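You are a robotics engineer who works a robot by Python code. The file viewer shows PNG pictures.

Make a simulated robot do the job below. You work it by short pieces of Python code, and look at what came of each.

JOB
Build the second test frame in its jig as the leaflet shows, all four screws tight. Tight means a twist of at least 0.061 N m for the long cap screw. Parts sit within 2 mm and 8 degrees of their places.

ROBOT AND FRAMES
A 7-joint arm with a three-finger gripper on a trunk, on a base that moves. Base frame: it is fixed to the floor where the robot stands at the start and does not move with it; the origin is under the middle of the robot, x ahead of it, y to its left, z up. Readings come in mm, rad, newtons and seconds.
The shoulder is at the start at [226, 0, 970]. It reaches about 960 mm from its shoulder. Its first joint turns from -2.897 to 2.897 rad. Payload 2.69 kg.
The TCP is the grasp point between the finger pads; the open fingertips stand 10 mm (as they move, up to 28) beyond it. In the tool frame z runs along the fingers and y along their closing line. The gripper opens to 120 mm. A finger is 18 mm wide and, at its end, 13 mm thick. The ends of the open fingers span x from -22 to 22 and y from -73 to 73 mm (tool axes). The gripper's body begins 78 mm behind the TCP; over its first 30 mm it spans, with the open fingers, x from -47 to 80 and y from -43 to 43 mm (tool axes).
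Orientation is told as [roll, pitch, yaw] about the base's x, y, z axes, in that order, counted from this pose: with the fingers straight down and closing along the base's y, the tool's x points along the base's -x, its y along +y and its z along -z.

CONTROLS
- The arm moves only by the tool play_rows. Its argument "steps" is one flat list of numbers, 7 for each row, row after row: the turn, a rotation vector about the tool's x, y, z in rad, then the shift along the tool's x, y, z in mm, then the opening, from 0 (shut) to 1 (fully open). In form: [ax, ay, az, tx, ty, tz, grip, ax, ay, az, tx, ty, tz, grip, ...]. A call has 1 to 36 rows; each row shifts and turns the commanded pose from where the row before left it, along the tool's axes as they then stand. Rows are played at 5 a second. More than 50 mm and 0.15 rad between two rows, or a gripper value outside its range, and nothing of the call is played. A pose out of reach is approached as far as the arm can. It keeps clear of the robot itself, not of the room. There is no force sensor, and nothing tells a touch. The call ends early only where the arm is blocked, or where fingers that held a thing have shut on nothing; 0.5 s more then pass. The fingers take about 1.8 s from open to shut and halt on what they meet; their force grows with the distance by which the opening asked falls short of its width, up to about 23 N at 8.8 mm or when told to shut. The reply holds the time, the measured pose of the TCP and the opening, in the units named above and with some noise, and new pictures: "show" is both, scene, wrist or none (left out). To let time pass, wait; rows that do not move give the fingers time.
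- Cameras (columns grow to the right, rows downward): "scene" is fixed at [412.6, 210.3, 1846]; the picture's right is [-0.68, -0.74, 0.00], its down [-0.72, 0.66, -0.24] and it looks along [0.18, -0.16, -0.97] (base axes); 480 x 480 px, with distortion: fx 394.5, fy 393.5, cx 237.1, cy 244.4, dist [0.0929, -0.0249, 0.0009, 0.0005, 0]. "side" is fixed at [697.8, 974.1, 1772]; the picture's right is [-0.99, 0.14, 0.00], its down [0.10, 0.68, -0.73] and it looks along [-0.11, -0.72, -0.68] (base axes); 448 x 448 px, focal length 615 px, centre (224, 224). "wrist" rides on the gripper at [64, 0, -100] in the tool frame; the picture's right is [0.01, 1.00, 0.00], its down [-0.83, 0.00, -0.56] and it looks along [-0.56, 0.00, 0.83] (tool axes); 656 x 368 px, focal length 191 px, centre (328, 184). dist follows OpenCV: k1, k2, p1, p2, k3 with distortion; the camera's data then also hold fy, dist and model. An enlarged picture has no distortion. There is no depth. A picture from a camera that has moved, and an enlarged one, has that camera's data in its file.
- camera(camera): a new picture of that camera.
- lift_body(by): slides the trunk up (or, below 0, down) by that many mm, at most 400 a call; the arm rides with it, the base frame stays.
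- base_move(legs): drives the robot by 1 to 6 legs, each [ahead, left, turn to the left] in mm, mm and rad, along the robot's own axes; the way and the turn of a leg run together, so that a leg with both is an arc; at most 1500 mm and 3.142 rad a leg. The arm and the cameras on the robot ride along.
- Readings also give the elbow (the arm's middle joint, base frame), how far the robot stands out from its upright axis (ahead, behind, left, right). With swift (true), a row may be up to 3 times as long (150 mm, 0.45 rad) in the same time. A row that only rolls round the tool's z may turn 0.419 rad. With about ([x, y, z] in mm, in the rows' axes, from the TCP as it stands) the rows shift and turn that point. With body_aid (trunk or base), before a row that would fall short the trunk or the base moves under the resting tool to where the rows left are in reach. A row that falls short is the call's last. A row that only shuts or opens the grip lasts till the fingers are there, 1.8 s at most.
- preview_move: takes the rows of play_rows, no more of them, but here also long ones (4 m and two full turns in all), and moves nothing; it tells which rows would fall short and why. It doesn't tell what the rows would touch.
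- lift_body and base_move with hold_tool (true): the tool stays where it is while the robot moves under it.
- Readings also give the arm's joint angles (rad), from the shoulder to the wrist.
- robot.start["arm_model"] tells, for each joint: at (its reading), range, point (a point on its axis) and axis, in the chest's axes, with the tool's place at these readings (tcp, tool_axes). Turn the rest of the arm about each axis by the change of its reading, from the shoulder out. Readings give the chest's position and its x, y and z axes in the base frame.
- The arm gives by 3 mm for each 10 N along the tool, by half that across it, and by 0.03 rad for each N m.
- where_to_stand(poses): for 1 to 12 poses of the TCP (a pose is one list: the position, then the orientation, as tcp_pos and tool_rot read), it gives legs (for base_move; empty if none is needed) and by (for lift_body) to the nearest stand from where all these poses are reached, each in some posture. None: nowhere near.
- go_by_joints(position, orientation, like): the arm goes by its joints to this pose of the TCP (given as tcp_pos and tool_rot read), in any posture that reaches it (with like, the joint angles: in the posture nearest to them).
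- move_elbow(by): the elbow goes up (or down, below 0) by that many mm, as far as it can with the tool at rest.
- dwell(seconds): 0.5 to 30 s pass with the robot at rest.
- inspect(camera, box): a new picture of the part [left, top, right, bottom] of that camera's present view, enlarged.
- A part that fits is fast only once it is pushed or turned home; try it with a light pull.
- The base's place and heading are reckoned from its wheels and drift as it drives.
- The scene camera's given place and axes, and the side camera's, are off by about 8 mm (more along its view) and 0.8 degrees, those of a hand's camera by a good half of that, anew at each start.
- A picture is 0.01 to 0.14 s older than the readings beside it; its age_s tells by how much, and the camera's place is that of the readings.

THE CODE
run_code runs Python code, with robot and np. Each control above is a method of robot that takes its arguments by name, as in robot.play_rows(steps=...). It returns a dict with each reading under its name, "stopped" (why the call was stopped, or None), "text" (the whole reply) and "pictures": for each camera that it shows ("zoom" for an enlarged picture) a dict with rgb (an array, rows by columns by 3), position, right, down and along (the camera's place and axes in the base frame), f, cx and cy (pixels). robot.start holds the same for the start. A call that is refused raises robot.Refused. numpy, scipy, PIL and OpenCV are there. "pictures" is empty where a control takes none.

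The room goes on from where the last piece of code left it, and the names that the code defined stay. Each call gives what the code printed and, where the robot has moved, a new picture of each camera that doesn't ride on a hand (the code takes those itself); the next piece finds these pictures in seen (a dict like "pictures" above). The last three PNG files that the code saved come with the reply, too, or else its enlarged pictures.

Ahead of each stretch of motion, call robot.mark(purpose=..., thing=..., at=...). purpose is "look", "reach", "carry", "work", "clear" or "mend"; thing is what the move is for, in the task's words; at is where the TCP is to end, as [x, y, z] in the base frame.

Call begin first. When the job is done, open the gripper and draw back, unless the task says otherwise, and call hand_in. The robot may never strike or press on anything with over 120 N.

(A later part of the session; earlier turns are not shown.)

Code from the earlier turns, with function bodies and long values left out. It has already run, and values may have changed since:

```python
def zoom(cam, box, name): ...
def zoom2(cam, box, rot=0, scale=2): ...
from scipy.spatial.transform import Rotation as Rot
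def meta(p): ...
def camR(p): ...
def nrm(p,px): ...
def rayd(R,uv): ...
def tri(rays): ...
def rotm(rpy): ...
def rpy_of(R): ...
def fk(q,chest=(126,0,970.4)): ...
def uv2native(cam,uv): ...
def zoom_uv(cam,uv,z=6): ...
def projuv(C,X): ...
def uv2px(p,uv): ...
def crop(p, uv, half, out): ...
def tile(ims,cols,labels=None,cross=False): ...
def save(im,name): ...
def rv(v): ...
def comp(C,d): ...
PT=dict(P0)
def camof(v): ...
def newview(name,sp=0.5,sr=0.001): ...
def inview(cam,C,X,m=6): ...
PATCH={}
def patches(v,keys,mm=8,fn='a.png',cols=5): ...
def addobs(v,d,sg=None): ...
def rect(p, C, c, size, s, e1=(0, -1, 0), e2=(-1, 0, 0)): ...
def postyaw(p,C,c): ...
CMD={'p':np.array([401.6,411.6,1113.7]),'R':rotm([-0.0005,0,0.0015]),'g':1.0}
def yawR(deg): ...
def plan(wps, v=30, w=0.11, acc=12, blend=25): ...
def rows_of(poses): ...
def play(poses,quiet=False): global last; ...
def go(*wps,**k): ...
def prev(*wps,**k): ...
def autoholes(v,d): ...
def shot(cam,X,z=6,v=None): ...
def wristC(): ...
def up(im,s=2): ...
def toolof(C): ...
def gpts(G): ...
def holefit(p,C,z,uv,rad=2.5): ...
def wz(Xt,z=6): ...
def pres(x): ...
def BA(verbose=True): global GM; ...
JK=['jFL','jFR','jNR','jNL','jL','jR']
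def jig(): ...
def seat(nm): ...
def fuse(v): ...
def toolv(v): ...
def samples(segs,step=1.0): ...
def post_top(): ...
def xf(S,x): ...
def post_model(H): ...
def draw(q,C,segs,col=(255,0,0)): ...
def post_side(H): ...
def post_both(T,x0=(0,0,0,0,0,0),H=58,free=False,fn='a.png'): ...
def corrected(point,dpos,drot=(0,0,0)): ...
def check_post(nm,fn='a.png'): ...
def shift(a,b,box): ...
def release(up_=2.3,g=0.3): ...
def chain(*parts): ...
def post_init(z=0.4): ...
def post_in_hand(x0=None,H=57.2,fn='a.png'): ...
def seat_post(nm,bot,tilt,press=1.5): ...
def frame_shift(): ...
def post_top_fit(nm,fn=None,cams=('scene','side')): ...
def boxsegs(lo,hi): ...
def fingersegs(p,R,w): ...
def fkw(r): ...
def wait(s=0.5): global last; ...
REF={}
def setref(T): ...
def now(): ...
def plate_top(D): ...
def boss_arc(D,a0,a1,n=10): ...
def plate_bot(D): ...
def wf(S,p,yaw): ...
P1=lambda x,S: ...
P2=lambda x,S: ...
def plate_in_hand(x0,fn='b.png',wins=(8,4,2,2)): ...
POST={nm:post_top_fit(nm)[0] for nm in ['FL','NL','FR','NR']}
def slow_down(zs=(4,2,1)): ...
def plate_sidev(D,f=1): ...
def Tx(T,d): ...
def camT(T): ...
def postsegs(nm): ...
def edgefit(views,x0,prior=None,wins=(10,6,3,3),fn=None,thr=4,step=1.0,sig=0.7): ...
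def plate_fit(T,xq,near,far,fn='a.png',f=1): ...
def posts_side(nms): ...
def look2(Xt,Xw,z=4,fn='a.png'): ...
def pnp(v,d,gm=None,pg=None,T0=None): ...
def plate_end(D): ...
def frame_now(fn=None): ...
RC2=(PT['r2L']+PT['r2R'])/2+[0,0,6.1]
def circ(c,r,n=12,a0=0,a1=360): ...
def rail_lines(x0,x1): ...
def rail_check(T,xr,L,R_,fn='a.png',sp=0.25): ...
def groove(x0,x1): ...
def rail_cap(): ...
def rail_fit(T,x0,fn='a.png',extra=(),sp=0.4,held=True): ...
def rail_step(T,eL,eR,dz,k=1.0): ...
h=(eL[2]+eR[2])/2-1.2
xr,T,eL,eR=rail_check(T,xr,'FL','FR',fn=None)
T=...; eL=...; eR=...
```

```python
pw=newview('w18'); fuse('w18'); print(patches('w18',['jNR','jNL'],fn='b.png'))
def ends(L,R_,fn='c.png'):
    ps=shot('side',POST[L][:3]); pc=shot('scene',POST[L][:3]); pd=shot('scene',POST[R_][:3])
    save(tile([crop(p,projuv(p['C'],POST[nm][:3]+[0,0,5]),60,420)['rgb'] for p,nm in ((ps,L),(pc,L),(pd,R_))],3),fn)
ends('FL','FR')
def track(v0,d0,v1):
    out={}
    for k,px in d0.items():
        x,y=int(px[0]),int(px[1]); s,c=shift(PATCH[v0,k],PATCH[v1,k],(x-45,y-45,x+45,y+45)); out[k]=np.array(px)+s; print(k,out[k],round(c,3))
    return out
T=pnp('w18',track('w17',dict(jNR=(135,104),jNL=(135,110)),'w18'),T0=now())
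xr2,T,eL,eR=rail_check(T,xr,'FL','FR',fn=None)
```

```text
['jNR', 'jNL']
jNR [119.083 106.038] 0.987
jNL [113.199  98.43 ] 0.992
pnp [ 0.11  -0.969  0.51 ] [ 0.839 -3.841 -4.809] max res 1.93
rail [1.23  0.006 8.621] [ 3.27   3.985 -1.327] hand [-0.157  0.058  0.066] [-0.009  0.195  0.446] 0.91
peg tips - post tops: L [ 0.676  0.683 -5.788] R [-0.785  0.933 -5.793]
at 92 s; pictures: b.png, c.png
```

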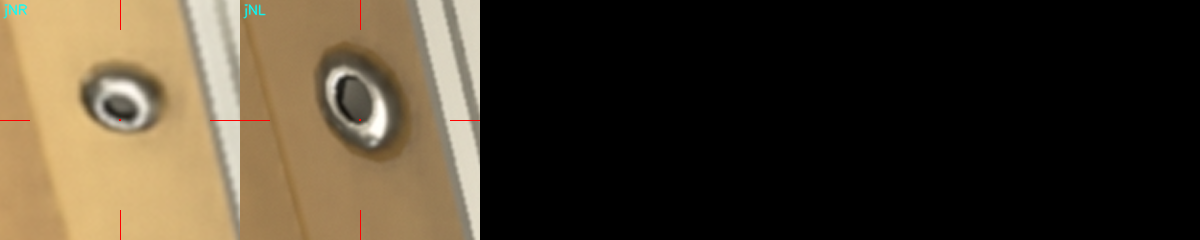

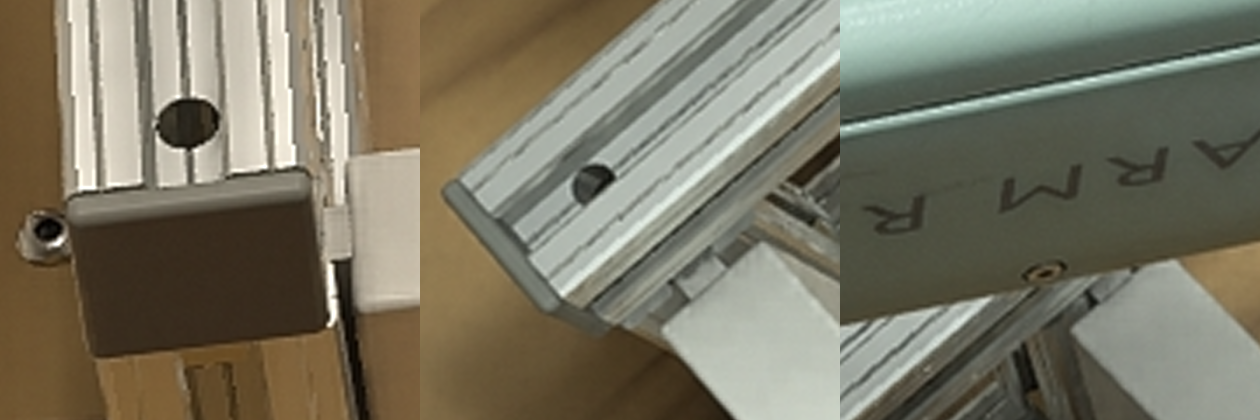

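```python
CAPS=np.r_[np.array([[[150,-9,0],[150,-4,0]],[[150,4,0],[150,9,0]],[[152,-8,0.5],[152,8,0.5]]]),rail_lines(125,148)]
def rail_left(X0,R,fn='a.png'):
    ps=shot('side',X0); pc=shot('scene',X0); W=lambda x,S:x+(S-[140,0,0])@R.T
    return edgefit([(ps,lambda x:(ps['C'],W(x,np.r_[circ([140,0,6.1],2.58,24),rail_cap()]))),(pc,lambda x:(pc['C'],W(x,CAPS)))],X0,wins=(3,2,2),fn=fn,step=0.7)
for dy in (-0.5,0.8):
    x,sd,q=rail_left(POST['FL'][:3]+[0.7,dy,24],yawR(-90.1)); print(x-POST['FL'][:3],sd,q)
```

```text
[ 0.682  0.046 23.349] [0.035 0.047 0.083] 0.82
[ 0.618  0.637 24.161] [0.034 0.048 0.082] 0.95
at 92 s; pictures: a.png
```

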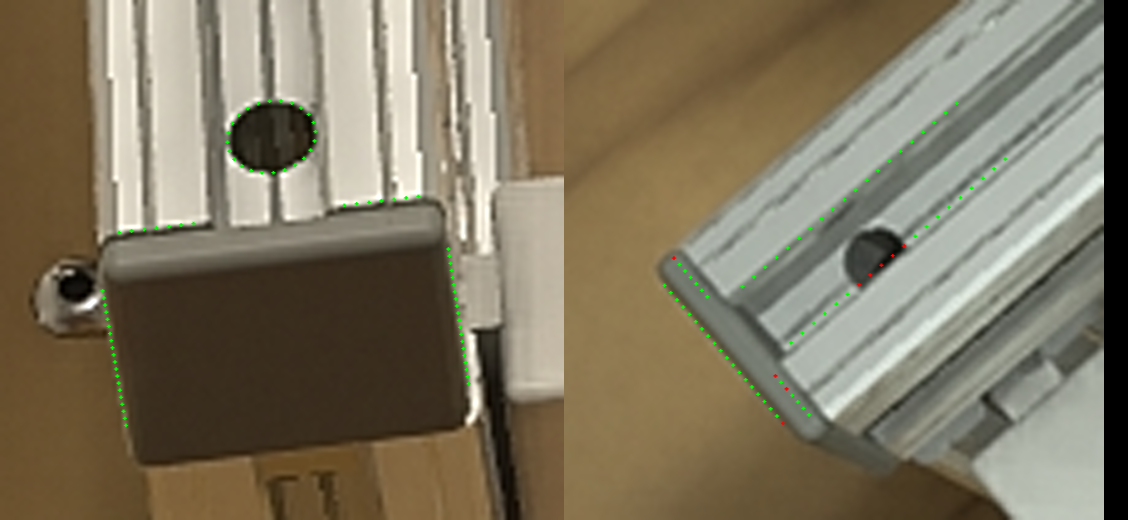

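```python
p1,R1=corrected(T[0]-[0,0,40],np.array([0.05,-0.55,0]),[0,0,0.005])
play([(p1-[0,0,z],R1,CMD['g']) for z in (0.3,1.5,3,4.3)])
def rail_left_z(nm,fn='a.png'):
    X0=POST[nm][:3]+[0,0,20]; ps=shot('side',X0); R=yawR(-89.85)
    x,sd,q=edgefit([(ps,lambda x:(ps['C'],np.r_[x,X0[2]]+(np.r_[circ([140,0,6.1],2.58,24),rail_cap()]-[140,0,0])@R.T))],X0[:2],wins=(5,3,2,2),fn=fn,step=0.7)
    print('left hole - post',x-X0[:2],q); return x
rail_left_z('FL'); print(rail_left(POST['FL'][:3]+[0,0,20],yawR(-89.85),fn=None)[0]-POST['FL'][:3])
pw=newview('w19'); fuse('w19'); patches('w19',['jNR','jNL'],fn='b.png')
T=pnp('w19',track('w17',dict(jNR=(135,104),jNL=(135,110)),'w19'),T0=now())
xr2,T,eL,eR=rail_check(T,xr,'FL','FR',fn=None); ends('FL','FR')
```

```text
t 93.1 cmd [749.683 184.591 904.534] d [ 0.417 -0.091  1.066] drot [ 0.51  -5.996  1.823] dcam [-0.996  0.464  2.153] grip 19.9
left hole - post [-0.921 -0.838] 0.92
[-0.891  0.031 21.208]
jNR [122.123 107.154] 0.987
jNL [117.886 101.225] 0.99
pnp [-0.371 -1.021  1.756] [ 1.992 -2.948 -0.528] max res 1.14
rail [ 1.182 -0.002  8.698] [ 1.758  3.899 -1.131] hand [-0.018  0.054  0.048] [-0.006  0.096  0.15 ] 0.92
peg tips - post tops: L [-0.856  0.069 -8.789] R [ 0.145  0.324 -9.088]
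at 93 s; pictures: scene, side, a.png, b.png, c.png
```

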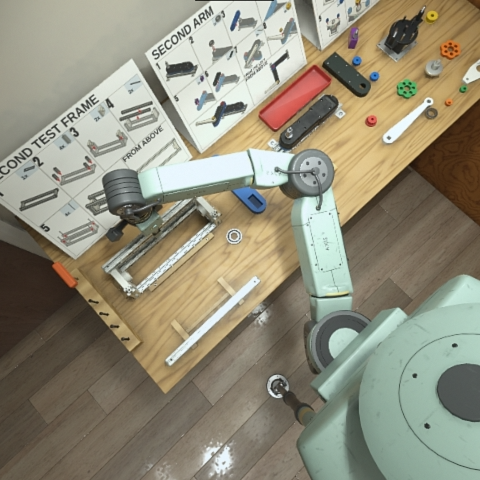

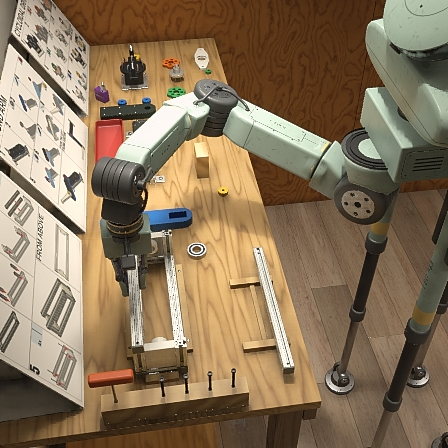

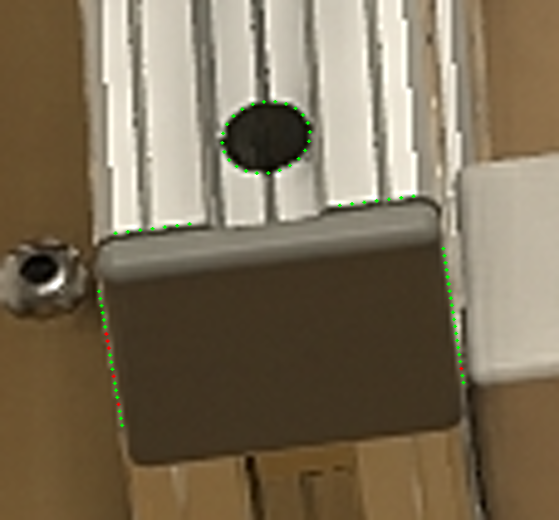

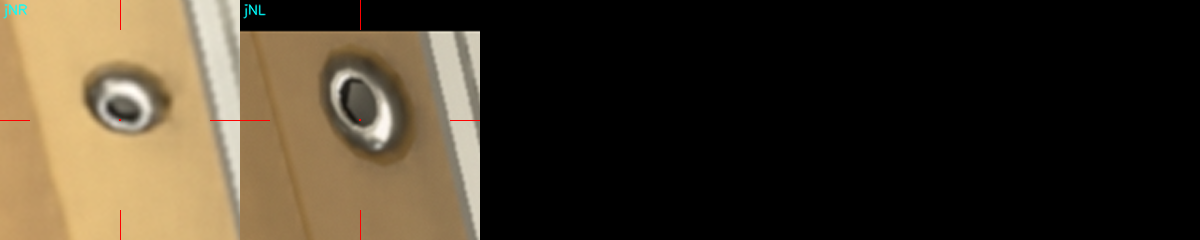

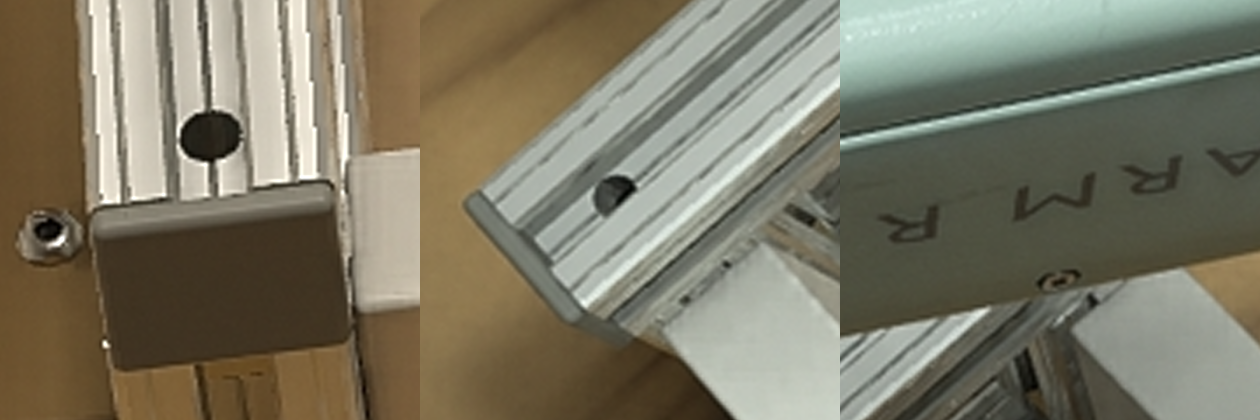

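```python
p1,R1=corrected(T[0]-[0,0,40],np.array([0.35,-0.3,0]),[0,0,-0.002])
play([(p1-[0,0,z],R1,CMD['g']) for z in (0.2,0.8,1.6,2.2)])
rail_left_z('FL',None); print(rail_left(POST['FL'][:3]+[0,0,20],yawR(-89.85),fn=None)[0]-POST['FL'][:3])
pw=newview('w20'); fuse('w20'); patches('w20',['jNR','jNL'],fn='c.png')
T=pnp('w20',track('w17',dict(jNR=(135,104),jNL=(135,110)),'w20'),T0=now())
xr2,T,eL,eR=rail_check(T,xr2,'FL','FR',fn=None); ends('FL','FR')
```

```text
t 94.1 cmd [750.035 184.29  902.334] d [1.065 0.41  3.666] drot [1.464 1.007 0.794] dcam [-1.177 -0.036  2.453] grip 19.9
left hole - post [-0.001 -0.397] 1.0
[-0.026 -0.235 20.21 ]
jNR [117.743 106.273] 0.985
jNL [117.879 113.543] 0.993
pnp [ 0.232 -0.336  3.949] [ 1.347  1.914 -0.43 ] max res 0.61
rail [ 1.242 -0.008  8.599] [ 3.099  4.094 -1.003] hand [-0.175  0.022  0.005] [-0.078  0.186  0.43 ] 0.9
peg tips - post tops: L [-0.048  0.462 -8.809] R [ 0.462  0.712 -8.97 ]
at 94 s; pictures: scene, side, c.png
```

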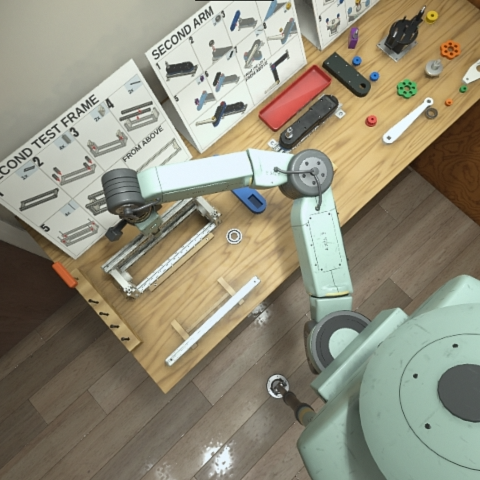

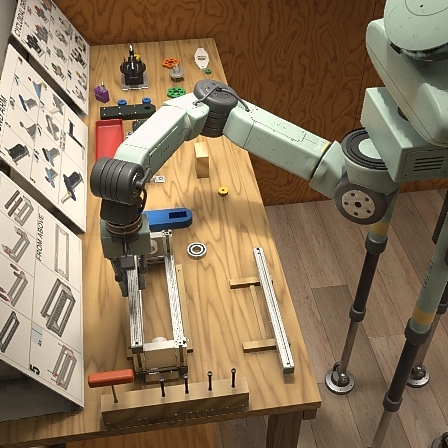

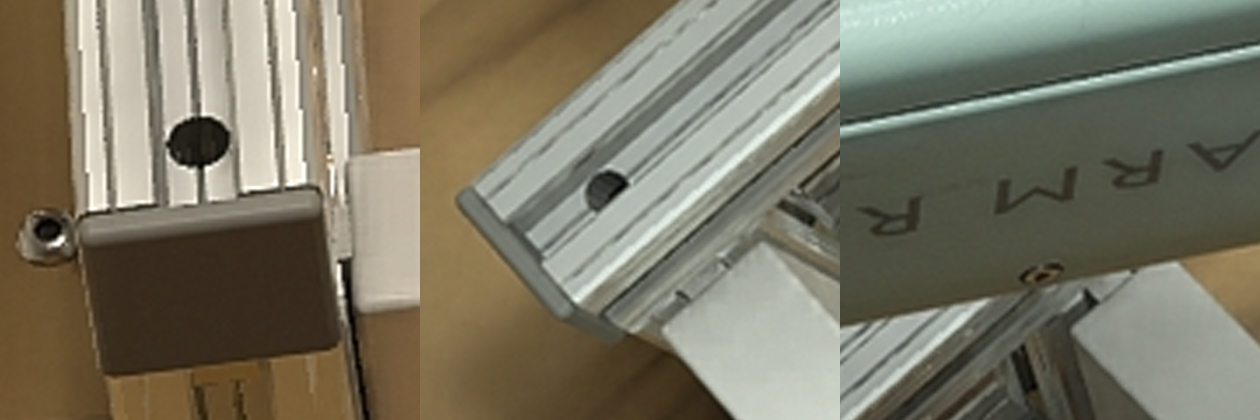

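```python
robot.mark(purpose='clear',thing='first top rail',at=[750,184.3,905])
play([(CMD['p']+[0,0,1.5],CMD['R'],CMD['g']),(CMD['p']+[0,0,1.5],CMD['R'],0.29)],quiet=True)
B=RC2+[0.5,0,40]; p0=CMD['p']
wp=[([p0[0],p0[1],955],None,None),([B[0],B[1],925],yawR(-90.15),None),(B,None,None)]
prev(*wp,v=34,acc=9,blend=22)
robot.mark(purpose='reach',thing='second top rail',at=(RC2+[0,0,10]).tolist())
r=go(*wp,v=34,acc=9,blend=22); print(r['joint angles'],r['elbow'])
print(now()[0]-RC2,1e3*rpy_of(now()[1]))
pw=newview('w21'); fuse('w21'); print(patches('w21',['jNR','jNL','r2R','jR','jL'],cols=6,fn='b.png'))
def rail_placed(L,R_,fn='a.png',free=True):
    c=(POST[L][:3]+POST[R_][:3])/2+[0,0,20]; vs=[]
    W=lambda x,S: x[:3]+S@(rv([x[3],0,x[4]])@yawR(-90)).T
    for s,nm in ((1,L),(-1,R_)):
        ps=shot('side',POST[nm][:3]+[0,0,20]); pc=shot('scene',POST[nm][:3]+[0,0,20])
        vs.append((ps,lambda x,ps=ps,s=s:(ps['C'],W(x,circ([140*s,0,6.1],2.58,24)))))
        vs.append((pc,lambda x,pc=pc,s=s:(pc['C'],W(x,circ([140*s,0,6.1],2.58,16,5,185)))))
    x,sd,q=edgefit(vs,np.r_[c,0,0.003],prior=None if free else lambda x:[(x[2]-c[2])/0.02,x[3]/1e-4],wins=(4,3,2,2),fn=fn)
    E=W(x,np.array([[140,0,0],[-140,0,0.]])); print(L,E[0]-POST[L][:3],R_,E[1]-POST[R_][:3],q); return E
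E1=rail_placed('FL','FR')
for nm in ['NL','NR']:
    x,q=post_top_fit(nm); print(nm,x,x[:3]-seat(nm),q)
    if q>0.9: POST[nm]=x
```

```text
14 every row is in reach
t 98.0 cmd [486.792 222.978 873.491] d [-0.292 -0.778  1.909] drot [ 0.003  1.    -0.586] dcam [-3.059  0.122  2.109] grip 34.9
[0.74, 1.859, -1.141, 2.475, -1.058, 1.595, 0.239] [537.4, -130.2, 1086.8]
[-2.211 -0.536 43.24 ] [   -2.675     0.539 -1574.137]
['jNR', 'jNL', 'r2R', 'jR']
FL [ 0.121 -0.511 19.948] FR [ 0.334 -0.253 20.17 ] 1.0
NL [674.7   324.415 876.585   0.   ] [-0.761 -0.162 47.151] 0.99
NR [675.537  44.319 876.513   0.021] [ 0.241 -0.098 47.089] 1.0
at 98 s; pictures: scene, side, b.png, a.png
```

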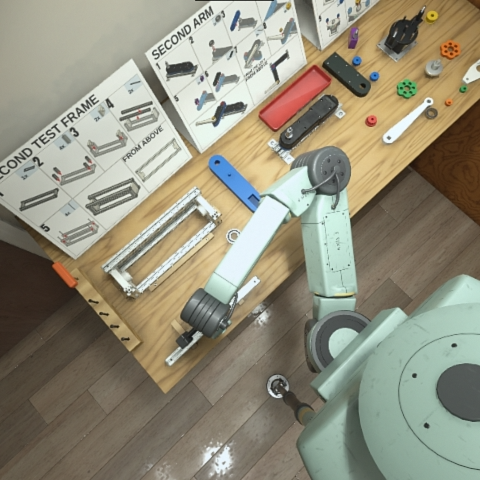

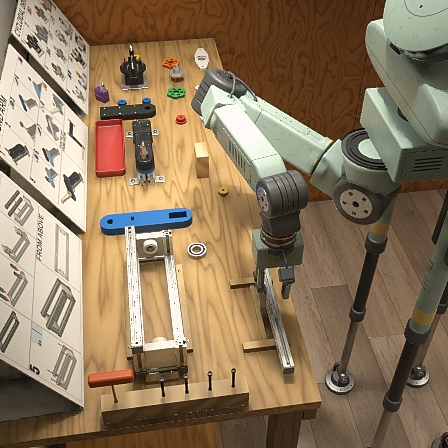

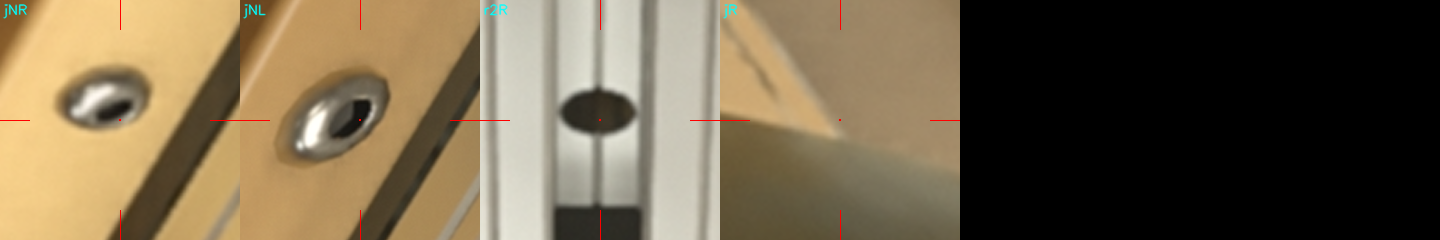

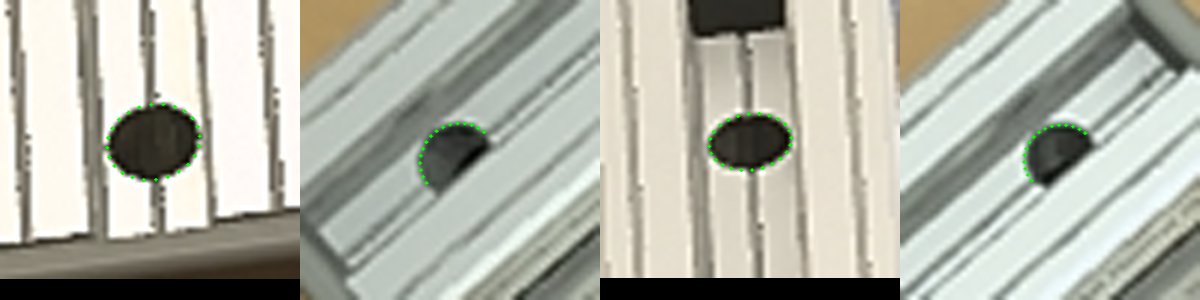

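```python
T=pnp('w21',dict(jNR=(114,110),jNL=(110,119),r2R=(118,111.5)),T0=now()); setref(T); e=RC2-T[0]
r=go((CMD['p']+np.r_[e[:2]*0.6,-31.2],None,0.25),v=14,acc=4)
T=now(); xr=np.r_[(RC2-T[0])@T[1],Rot.from_matrix(T[1].T@yawR(-90.04)).as_rotvec()]; print(xr)
p1=CMD['p']+CMD['R']@np.array([0.6*xr[0],0.7*xr[1],0.7*(xr[2]-10)]); R1=CMD['R']@rv([0,0,0.5*xr[5]])
r=play([(p1,R1,0.22),(p1,R1,0.06)])
T=now(); xr=np.r_[(RC2-T[0])@T[1],0,0,-0.001]; xr[1]=0; print(xr)
xr,T=rail_fit(T,xr,fn=None); XR2=xr.copy()
assert 18<r['grip_width']<21.5
TG=(POST['NL'][:3]+POST['NR'][:3])/2; dd=POST['NL']-POST['NR']; yw=np.arctan2(-dd[0],dd[1]); print(TG,yw)
robot.mark(purpose='carry',thing='second top rail',at=[TG[0],TG[1],906.5])
p0=CMD['p']; Rg=rotm([0,0,-np.pi/2+yw-0.001])
r=play(chain(lambda:plan([([p0[0],p0[1],945],None,None),([TG[0]-0.1,TG[1]+0.5,948],Rg,None),([TG[0]-0.1,TG[1]+0.5,923],None,None)],v=28,acc=7),slow_down)); print(r['joint angles'])
pw=newview('w22'); fuse('w22'); print(patches('w22',JK,cols=6,fn='b.png')); ends('NL','NR')
```

```text
pnp [-1.793 -0.463  2.775] [ 0.503  1.644 -0.759] max res 1.53
t 99.3 cmd [487.568 223.256 842.291] d [-0.168  0.044  1.309] drot [-1.988  3.008 -2.589] dcam [-1.435  1.044  1.609] grip 30.4
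[ 0.062 -0.388 10.75  -0.002 -0.001 -0.005]
t 100.2 cmd [487.296 223.294 841.766] d [0.104 0.006 1.934] drot [-3.    -0.004  2.782] dcam [-2.295  2.006  2.034] grip 19.8
[ 0.009  0.    10.686  0.     0.    -0.001]
rail [-0.037 -0.012 10.597] [-0.132  0.098  2.802] hand [ 0.196  0.096 -0.078] [-0.043 -0.018 -0.132] 0.95
[675.118 184.367 876.549] 0.0029871220584825097
t 104.1 cmd [675.018 184.867 916.   ] d [-1.818 -1.167  1.7  ] drot [-3.005  1.993  0.806] dcam [-1.491  0.033  1.   ] grip 19.8
[0.764, 1.841, -1.257, 1.951, -1.197, 1.751, -0.309]
['jFL', 'jFR', 'jNR', 'jNL', 'jR']
at 104 s; pictures: scene, side, b.png, c.png
```

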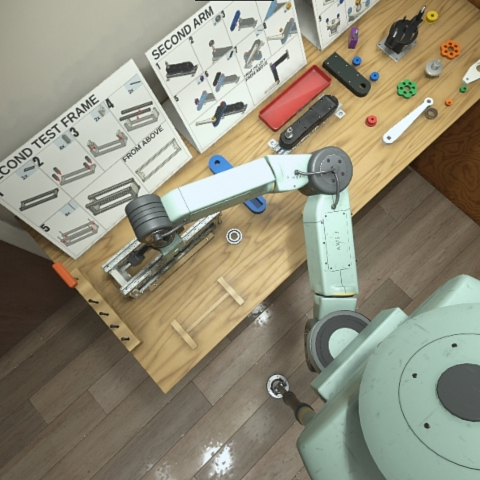

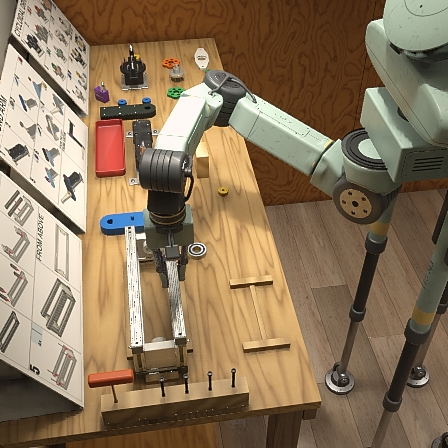

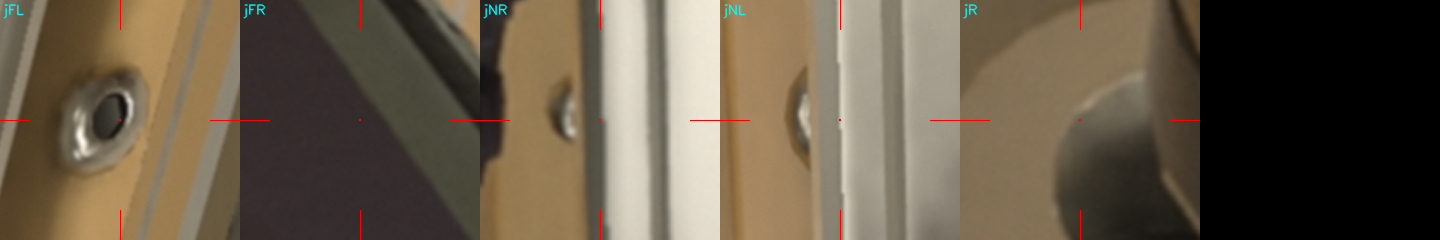

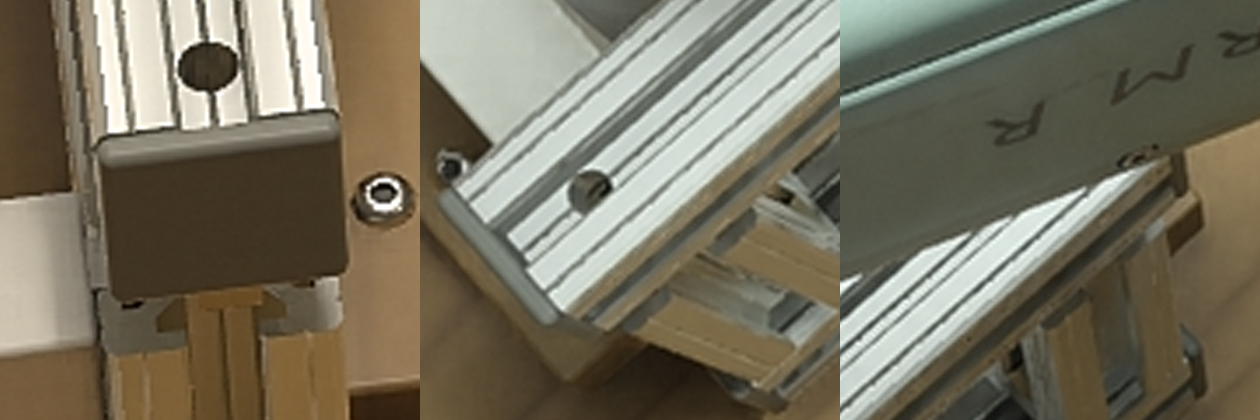

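```python
def rail2_check(T,fn='a.png'):
    c=T[0]+T[1]@XR2[:3]; R=T[1]@rv(XR2[3:6]); W=lambda x,S: c+x[:3]+S@(rv([x[3],0,x[4]])@R).T
    XL=W(np.zeros(5),np.array([140,0,6.])); XR=W(np.zeros(5),np.array([-110,0,6.]))
    ps=shot('side',XL); pc=shot('scene',XL); pd=shot('scene',XR)
    lines=lambda a,b: np.array([[[a,3.1,0],[b,3.1,0]],[[a,-9.6,0.4],[b,-9.6,0.4]],[[a,9.4,0.3],[b,9.4,0.3]]],float)
    vs=[(ps,lambda x:(ps['C'],W(x,np.r_[circ([140,0,6.1],2.58,24),rail_cap()]))),(pc,lambda x:(pc['C'],W(x,np.r_[circ([140,0,6.1],2.58,24,-15,195),lines(110,130)+[0,x[5],0]]))),(pd,lambda x:(pd['C'],W(x,lines(-115,-85)+[0,x[5],0])))]
    x,sd,q=edgefit(vs,np.zeros(6),prior=lambda x:[x[3]/0.001,x[4]/0.003,x[2]/0.5,x[5]/0.3],wins=(4,3,2,2),fn=fn)
    E=W(x,np.array([[140,0,20],[-140,0,20.]])); eL,eR=E[0]-POST['NL'][:3],E[1]-POST['NR'][:3]
    print(x,q,'underside - post tops: L',eL,'R',eR); return eL,eR
T=pnp('w22',dict(jFL=(111,117)),T0=now()); setref(T)
eL,eR=rail2_check(T)
```

```text
pnp [-0.881 -1.007  1.043] [-0.554  2.576  1.941] max res 0.09
[-0.126  0.302  0.386  0.    -0.    -0.113] 0.75 underside - post tops: L [-0.874 -0.295 10.212] R [-1.517 -0.212 10.354]
at 104 s; pictures: a.png
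```

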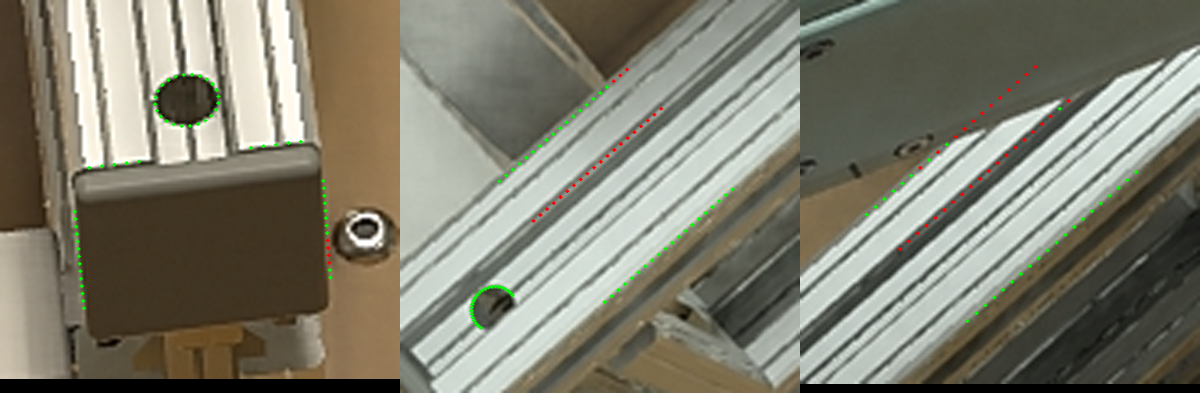

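```python
rail_step(T,eL,eR,[0.7,2,3.2,3.8],k=0.85); T=now(); eL,eR=rail2_check(T,None)
if max(np.abs(eL[:2]).max(),np.abs(eR[:2]).max())<1.1:
    h=(eL[2]+eR[2])/2-1.0
    rail_step(T,eL,eR,np.array([0.1,0.4,0.75,1])*h,k=0.6); T=now(); eL,eR=rail2_check(T)
```

```text
t 105.2 cmd [676.032 185.067 912.2  ] d [ 0.168 -0.267 -0.3  ] drot [-3.439  1.99  -1.146] dcam [-0.58  -0.123  0.172] grip 19.8
[-0.609  0.016 -0.366 -0.    -0.002  0.408] 0.77 underside - post tops: L [ 0.744 -0.287  5.401] R [-0.165 -0.205  4.991]
t 106.4 cmd [675.857 185.249 908.003] d [ 0.843 -0.849  0.297] drot [-2.563  1.986 -3.095] dcam [-1.28   0.007  0.225] grip 19.8
[-0.943  0.488  0.365  0.    -0.001  0.369] 0.77 underside - post tops: L [0.198 0.282 1.831] R [-0.891  0.364  2.104]
at 106 s; pictures: scene, side, a.png
```

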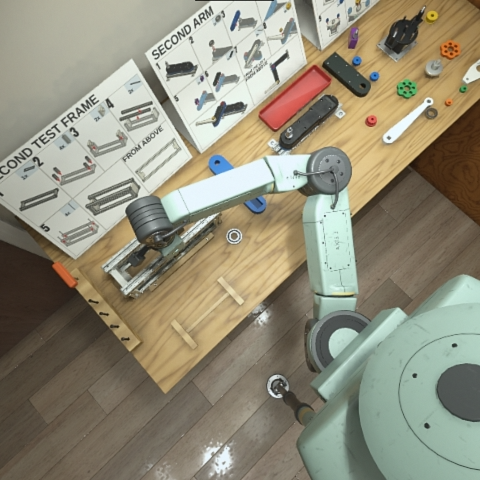

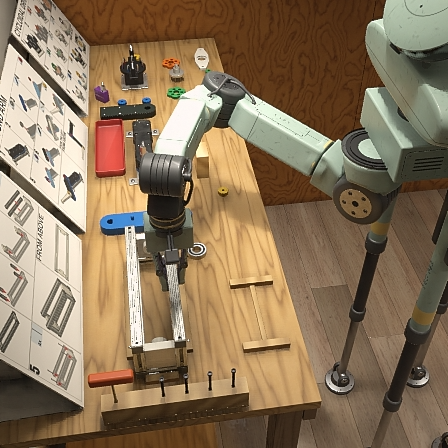

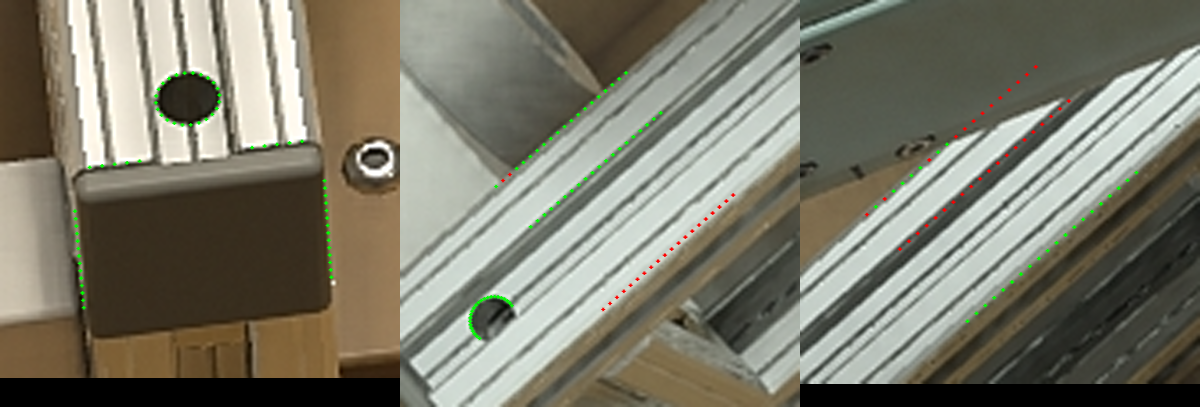

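```python
p1,R1=corrected(T[0]-[0,0,40],np.array([0.2,-0.25,0]),[0,0,0.0015])
play([(p1-[0,0,z],R1,CMD['g']) for z in (0.3,1.2,2.4,3.4)])
T=now(); eL,eR=rail2_check(T); rail_left_z('NL',None); ends('NL','NR')
```

```text
t 107.4 cmd [676.055 184.999 904.603] d [-0.755 -0.999  1.797] drot [-2.554 -0.017 -3.592] dcam [-0.583  0.158  2.525] grip 19.8
[-0.7    0.288  0.68   0.    -0.     0.415] 0.78 underside - post tops: L [ 0.371 -0.168 -0.036] R [-0.268 -0.086 -0.142]
left hole - post [ 0.428 -0.169] 0.99
at 107 s; pictures: scene, side, a.png, c.png
```

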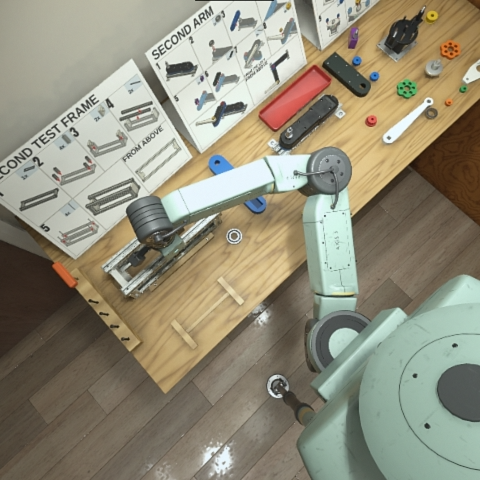

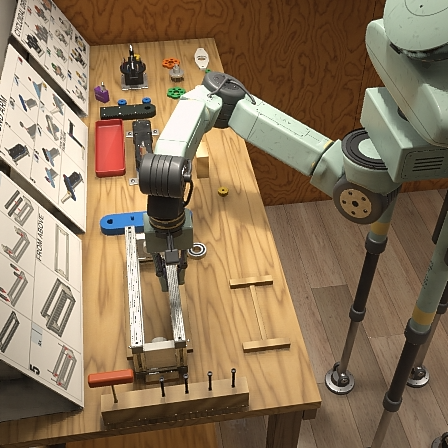

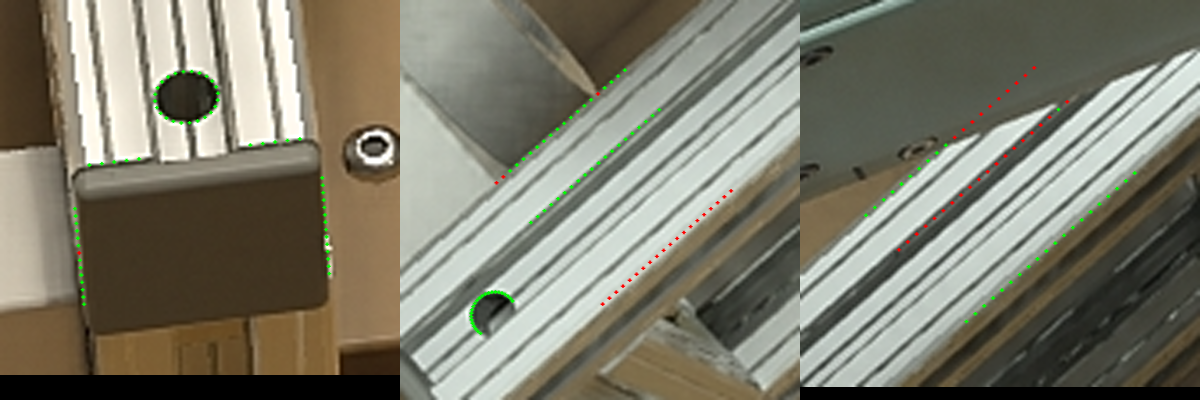

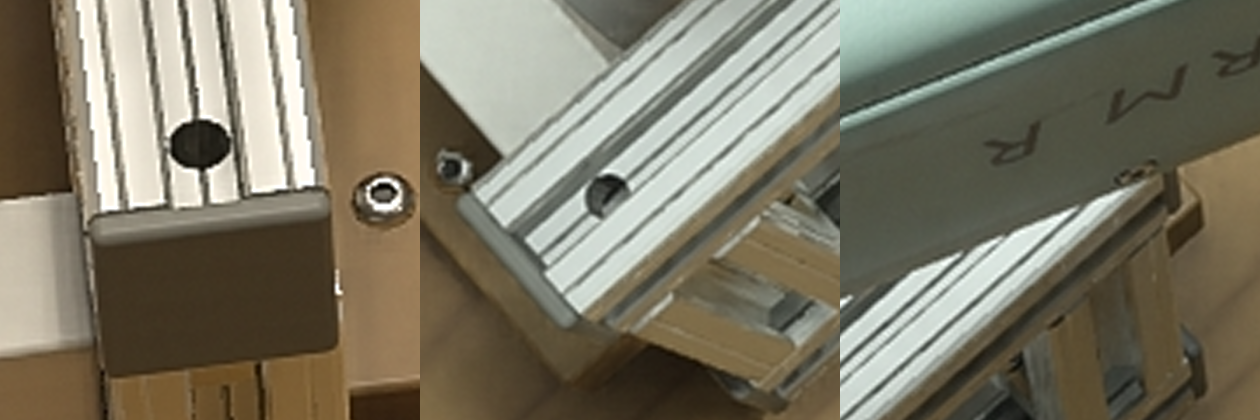

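```python
robot.mark(purpose='clear',thing='second top rail',at=[676,185,906])
play([(CMD['p']+[0,0,0.8],CMD['R'],CMD['g']),(CMD['p']+[0,0,0.8],CMD['R'],0.28)],quiet=True)
B=PT['s1']+[6.5,0,38]; p0=CMD['p']
wp=[([p0[0],p0[1],958],None,None),([B[0],B[1],958],yawR(0),0.17),(B,None,None)]
prev(*wp,v=34,w=0.13,acc=9,blend=20)
robot.mark(purpose='reach',thing='first long cap screw',at=(PT['s1']+[6.5,0,20]).tolist())
r=go(*wp,v=34,w=0.13,acc=9,blend=20); print(r['joint angles'],r['elbow'])
pw=newview('w23'); fuse('w23'); print(patches('w23',['s1','s2','s3','jL','jNL','jFL'],cols=6,fn='b.png'))
E1=rail_placed('FL','FR',None); E2=rail_placed('NL','NR')
pf=wz([6,0,40],3); save(up(pf['rgb'],1.5),'c.png')
```

```text
18 every row is in reach
t 112.1 cmd [719.01  404.45  931.198] d [ 0.49  -0.15   0.702] drot [1.998 2.002 1.998] dcam [-0.71  -0.05   1.202] grip 20.5
[0.098, 1.829, -1.349, 1.396, -1.344, 1.826, -1.785] [613.0, 75.3, 1070.2]
['s1', 's2', 'jL', 'jNL', 'jFL']
FL [-68.71  -11.095 -15.901] FR [ 0.184  0.366 19.966] 0.94
NL [ 0.413 -0.156 20.05 ] NR [-0.911 -0.06  19.431] 0.91
at 112 s; pictures: scene, side, b.png, a.png, c.png
```

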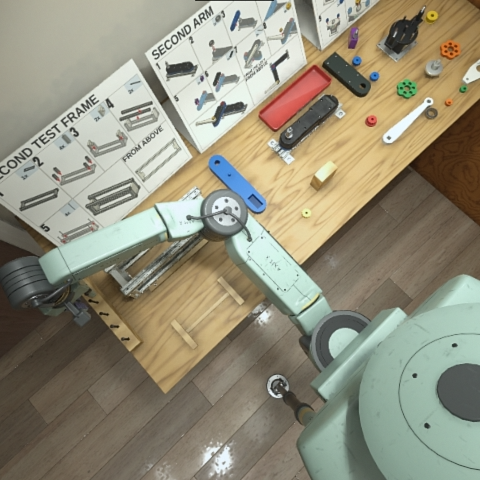

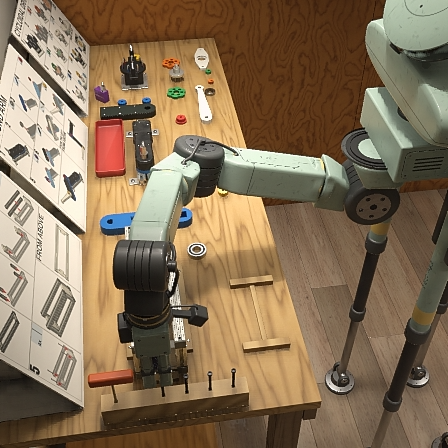

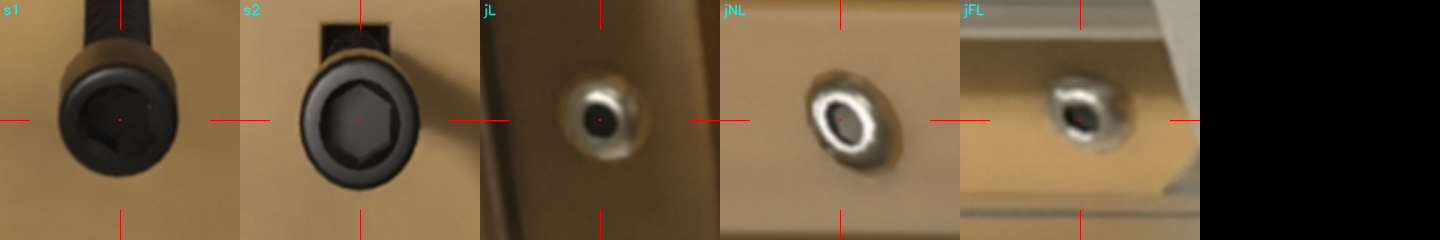

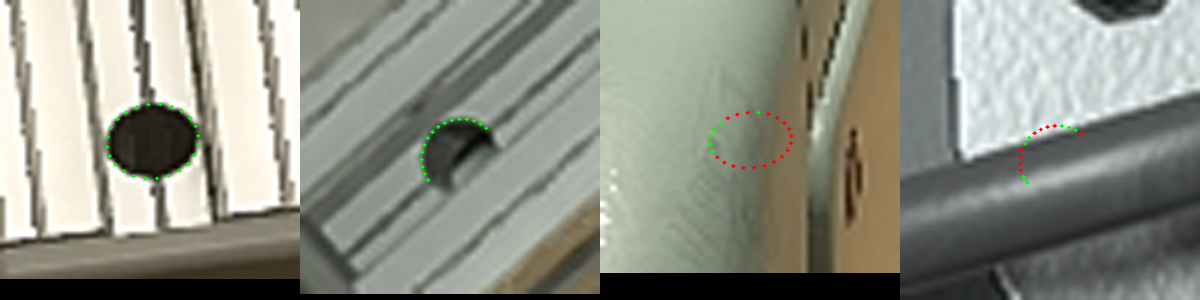

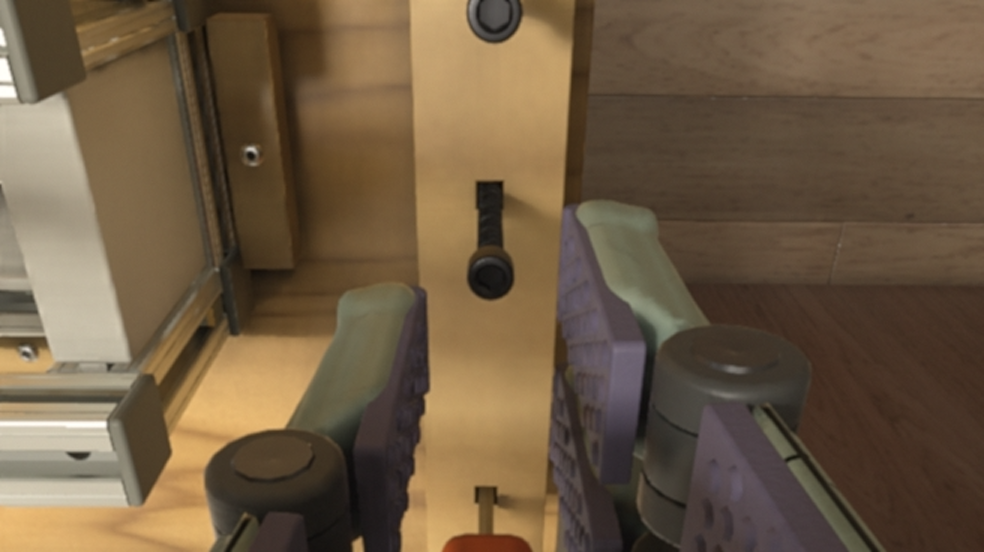

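```python
HOLE={nm:POST[nm][:3]+np.r_[d,20] for nm,d in dict(FL=(0.12,-0.51),FR=(0.33,-0.25),NL=(0.41,-0.16),NR=(0,-0.08)).items()}
T=pnp('w23',dict(s1=(119,119),s2=(119.5,122.5),jL=(120,121),jNL=(123,123),jFL=(121,118)),T0=now()); setref(T)
e=PT['s1']+[6.5,0,20]-T[0]; print(e)
r=go((CMD['p']+e,None,0.135),v=8,acc=3)
def head_model(): return np.r_[circ([0,0,0.4],4.25,16,80,290),circ([0,0,0],2.8,16)]
def head_in_hand(x0,fn='a.png',sz=0.3):
    p=wz(x0,6); q=dict(p); q['rgb']=(255*(p['rgb']/255.)**0.6).astype('u1')
    x,sd,g=edgefit([(q,lambda x:(p['Ct'],head_model()+x))],x0,prior=lambda x:[(x[2]-x0[2])/sz],wins=(10,5,2,2),fn=fn,thr=2); print('head',x,g); return x
T=now(); xh=head_in_hand((PT['s1']-T[0])@T[1])
pf=wz([6,0,20],6); save(up(pf['rgb'],1.5),'c.png')
```

```text
pnp [-0.423  0.033  1.507] [2.891 3.061 2.921] max res 1.23
[  0.423  -0.033 -19.507]
t 113.3 cmd [719.434 404.417 911.691] d [-0.734 -0.417  1.009] drot [1.998 1.004 3.999] dcam [-1.334 -2.117  0.509] grip 16.7
head [ 5.77   1.437 18.82 ] 0.54
at 113 s; pictures: scene, side, a.png, c.png
```

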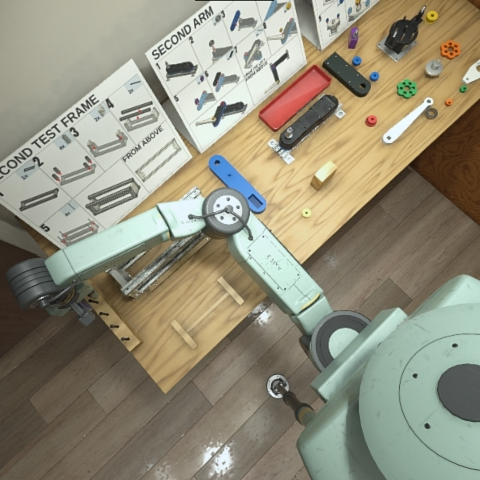

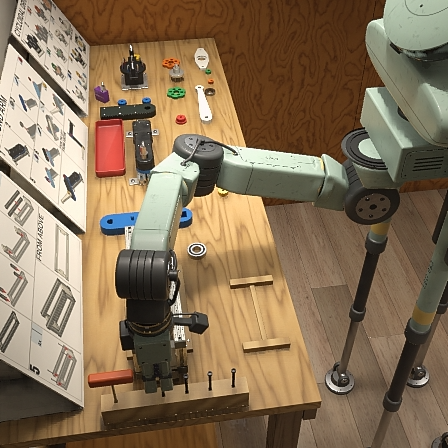

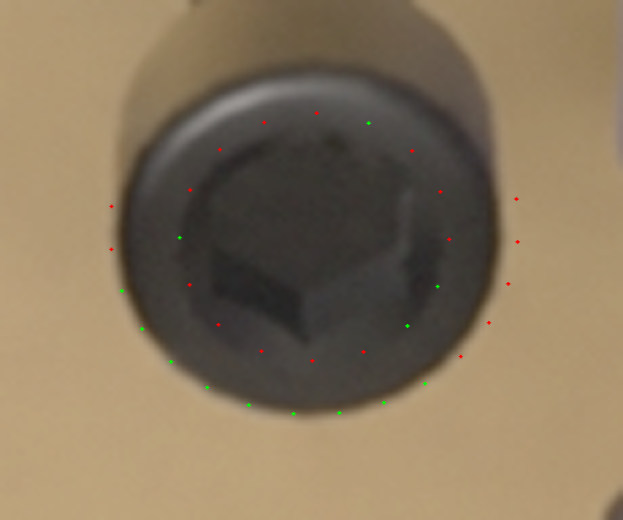

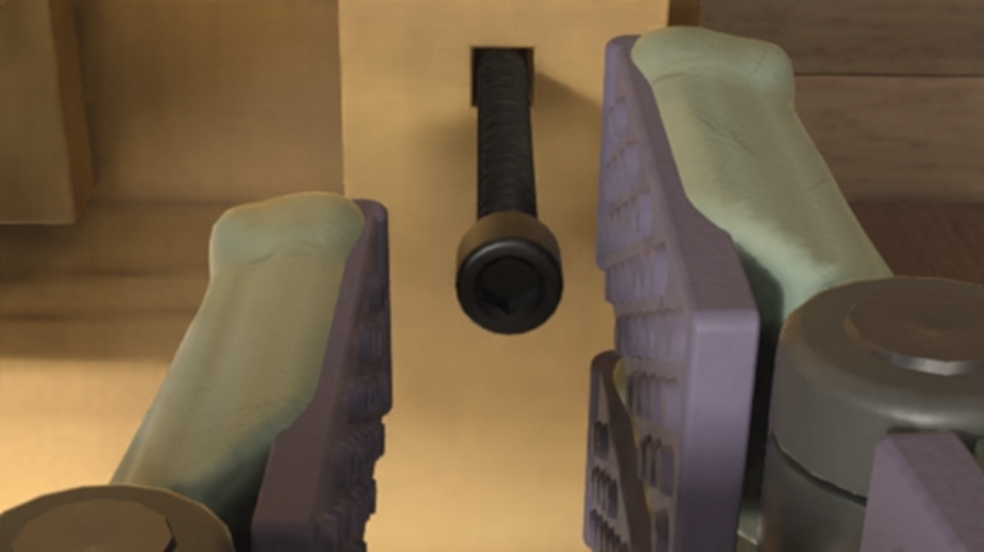

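```python
x0=(PT['s1']-T[0])@T[1]; print(x0)
p=wz(x0,6); q=dict(p); q['rgb']=(255*(p['rgb']/255.)**0.6).astype('u1')
x,sd,g=edgefit([(q,lambda x:(p['Ct'],np.r_[circ([0,0,0.5],x[2],16,80,290),circ([0,0,0],x[3],16)]+np.r_[x[:2],x0[2]]))],[5.6,1.3,3.95,2.7],wins=(6,4,2,2),thr=2); print(x,g)
HR=x[2:4]
def head_model(): return np.r_[circ([0,0,0.5],HR[0],16,80,290),circ([0,0,0],HR[1],16)]
p1=CMD['p']+CMD['R']@np.array([0.8*(x[0]-6.5),0.8*x[1],0])
r=play([(p1,CMD['R'],0.135),(p1,CMD['R'],0.0)])
T=now(); xh=head_in_hand(np.r_[6.5,0,T[0][2]-PT['s1'][2]])
pf=wz([6,0,20],6); save(up(pf['rgb'],1.5),'c.png')
```

```text
[ 5.226  0.655 18.694]
[5.525 1.333 3.996 2.744] 0.96
t 114.2 cmd [720.214 405.483 911.691] d [-0.414 -0.683  1.209] drot [1.999 1.002 1.999] dcam [ 0.686 -1.683  0.009] grip 8.3
head [ 7.104  0.071 18.514] 0.93
at 114 s; pictures: scene, side, a.png, c.png
```

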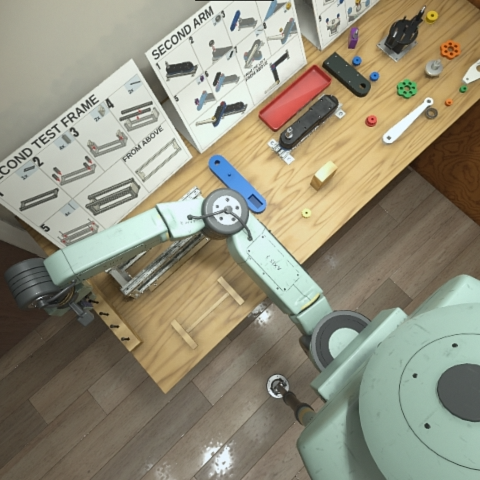

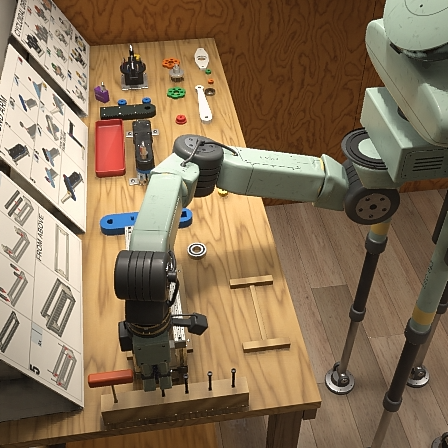

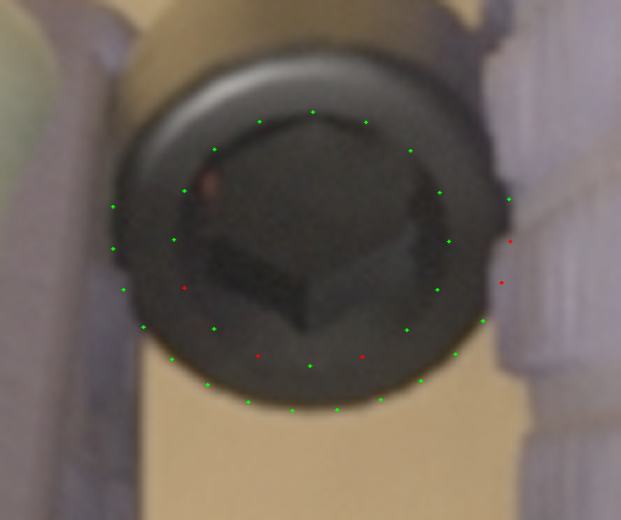

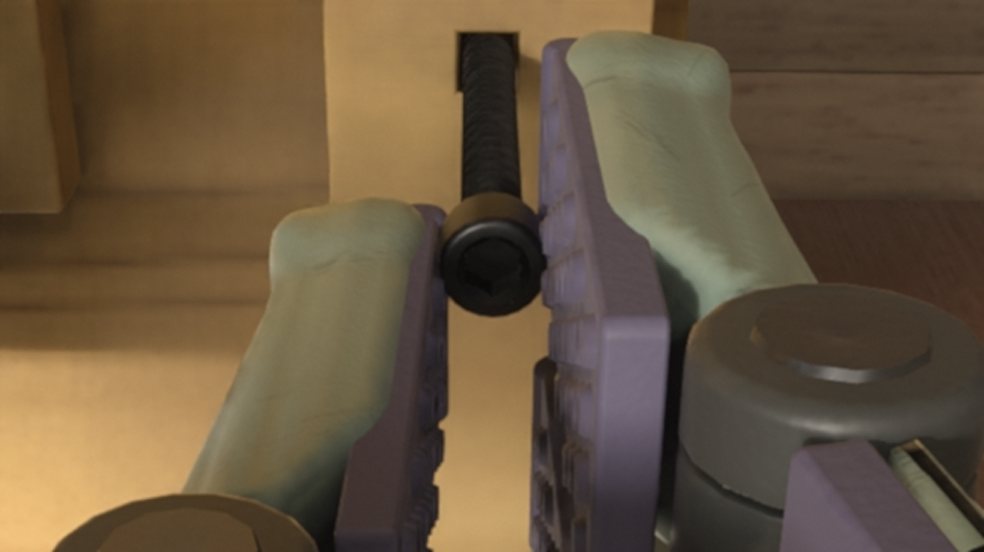

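```python
H_=HOLE['FL']; p0=CMD['p']
wp=[([p0[0],p0[1],1024],None,None),([H_[0]+7.1,H_[1],1024],None,None)]
prev(*wp,v=20,acc=5,blend=15)
robot.mark(purpose='carry',thing='first long cap screw',at=[H_[0]+7.1,H_[1],926])
r=play(chain(lambda:plan(wp,v=20,acc=5,blend=15),slow_down)); print(r['joint angles'],r['trunk travel left (down, up)'])
pw=newview('w24'); fuse('w24'); print(patches('w24',['s2','s3','jL','jNL','jFL','jFR','jNR'],cols=6,fn='b.png'))
pf=wz([7,0,60],5); save(up(pf['rgb'],2),'a.png')
pg=shot('side',CMD['p']+[0,0,5],3.0); save(up(pg['rgb']),'c.png')
```

```text
14 every row is in reach
t 117.8 cmd [ 756.474  324.248 1017.   ] d [-1.574 -1.748  1.1  ] drot [1.999 1.002 1.999] dcam [-0.374 -0.548  0.5  ] grip 8.3
[0.227, 1.95, -1.276, 1.281, -1.265, 1.941, -1.974] [-547.0, 66.0]
['s2', 'jL', 'jNL', 'jFL', 'jFR', 'jNR']
at 118 s; pictures: scene, side, b.png, a.png, c.png
```

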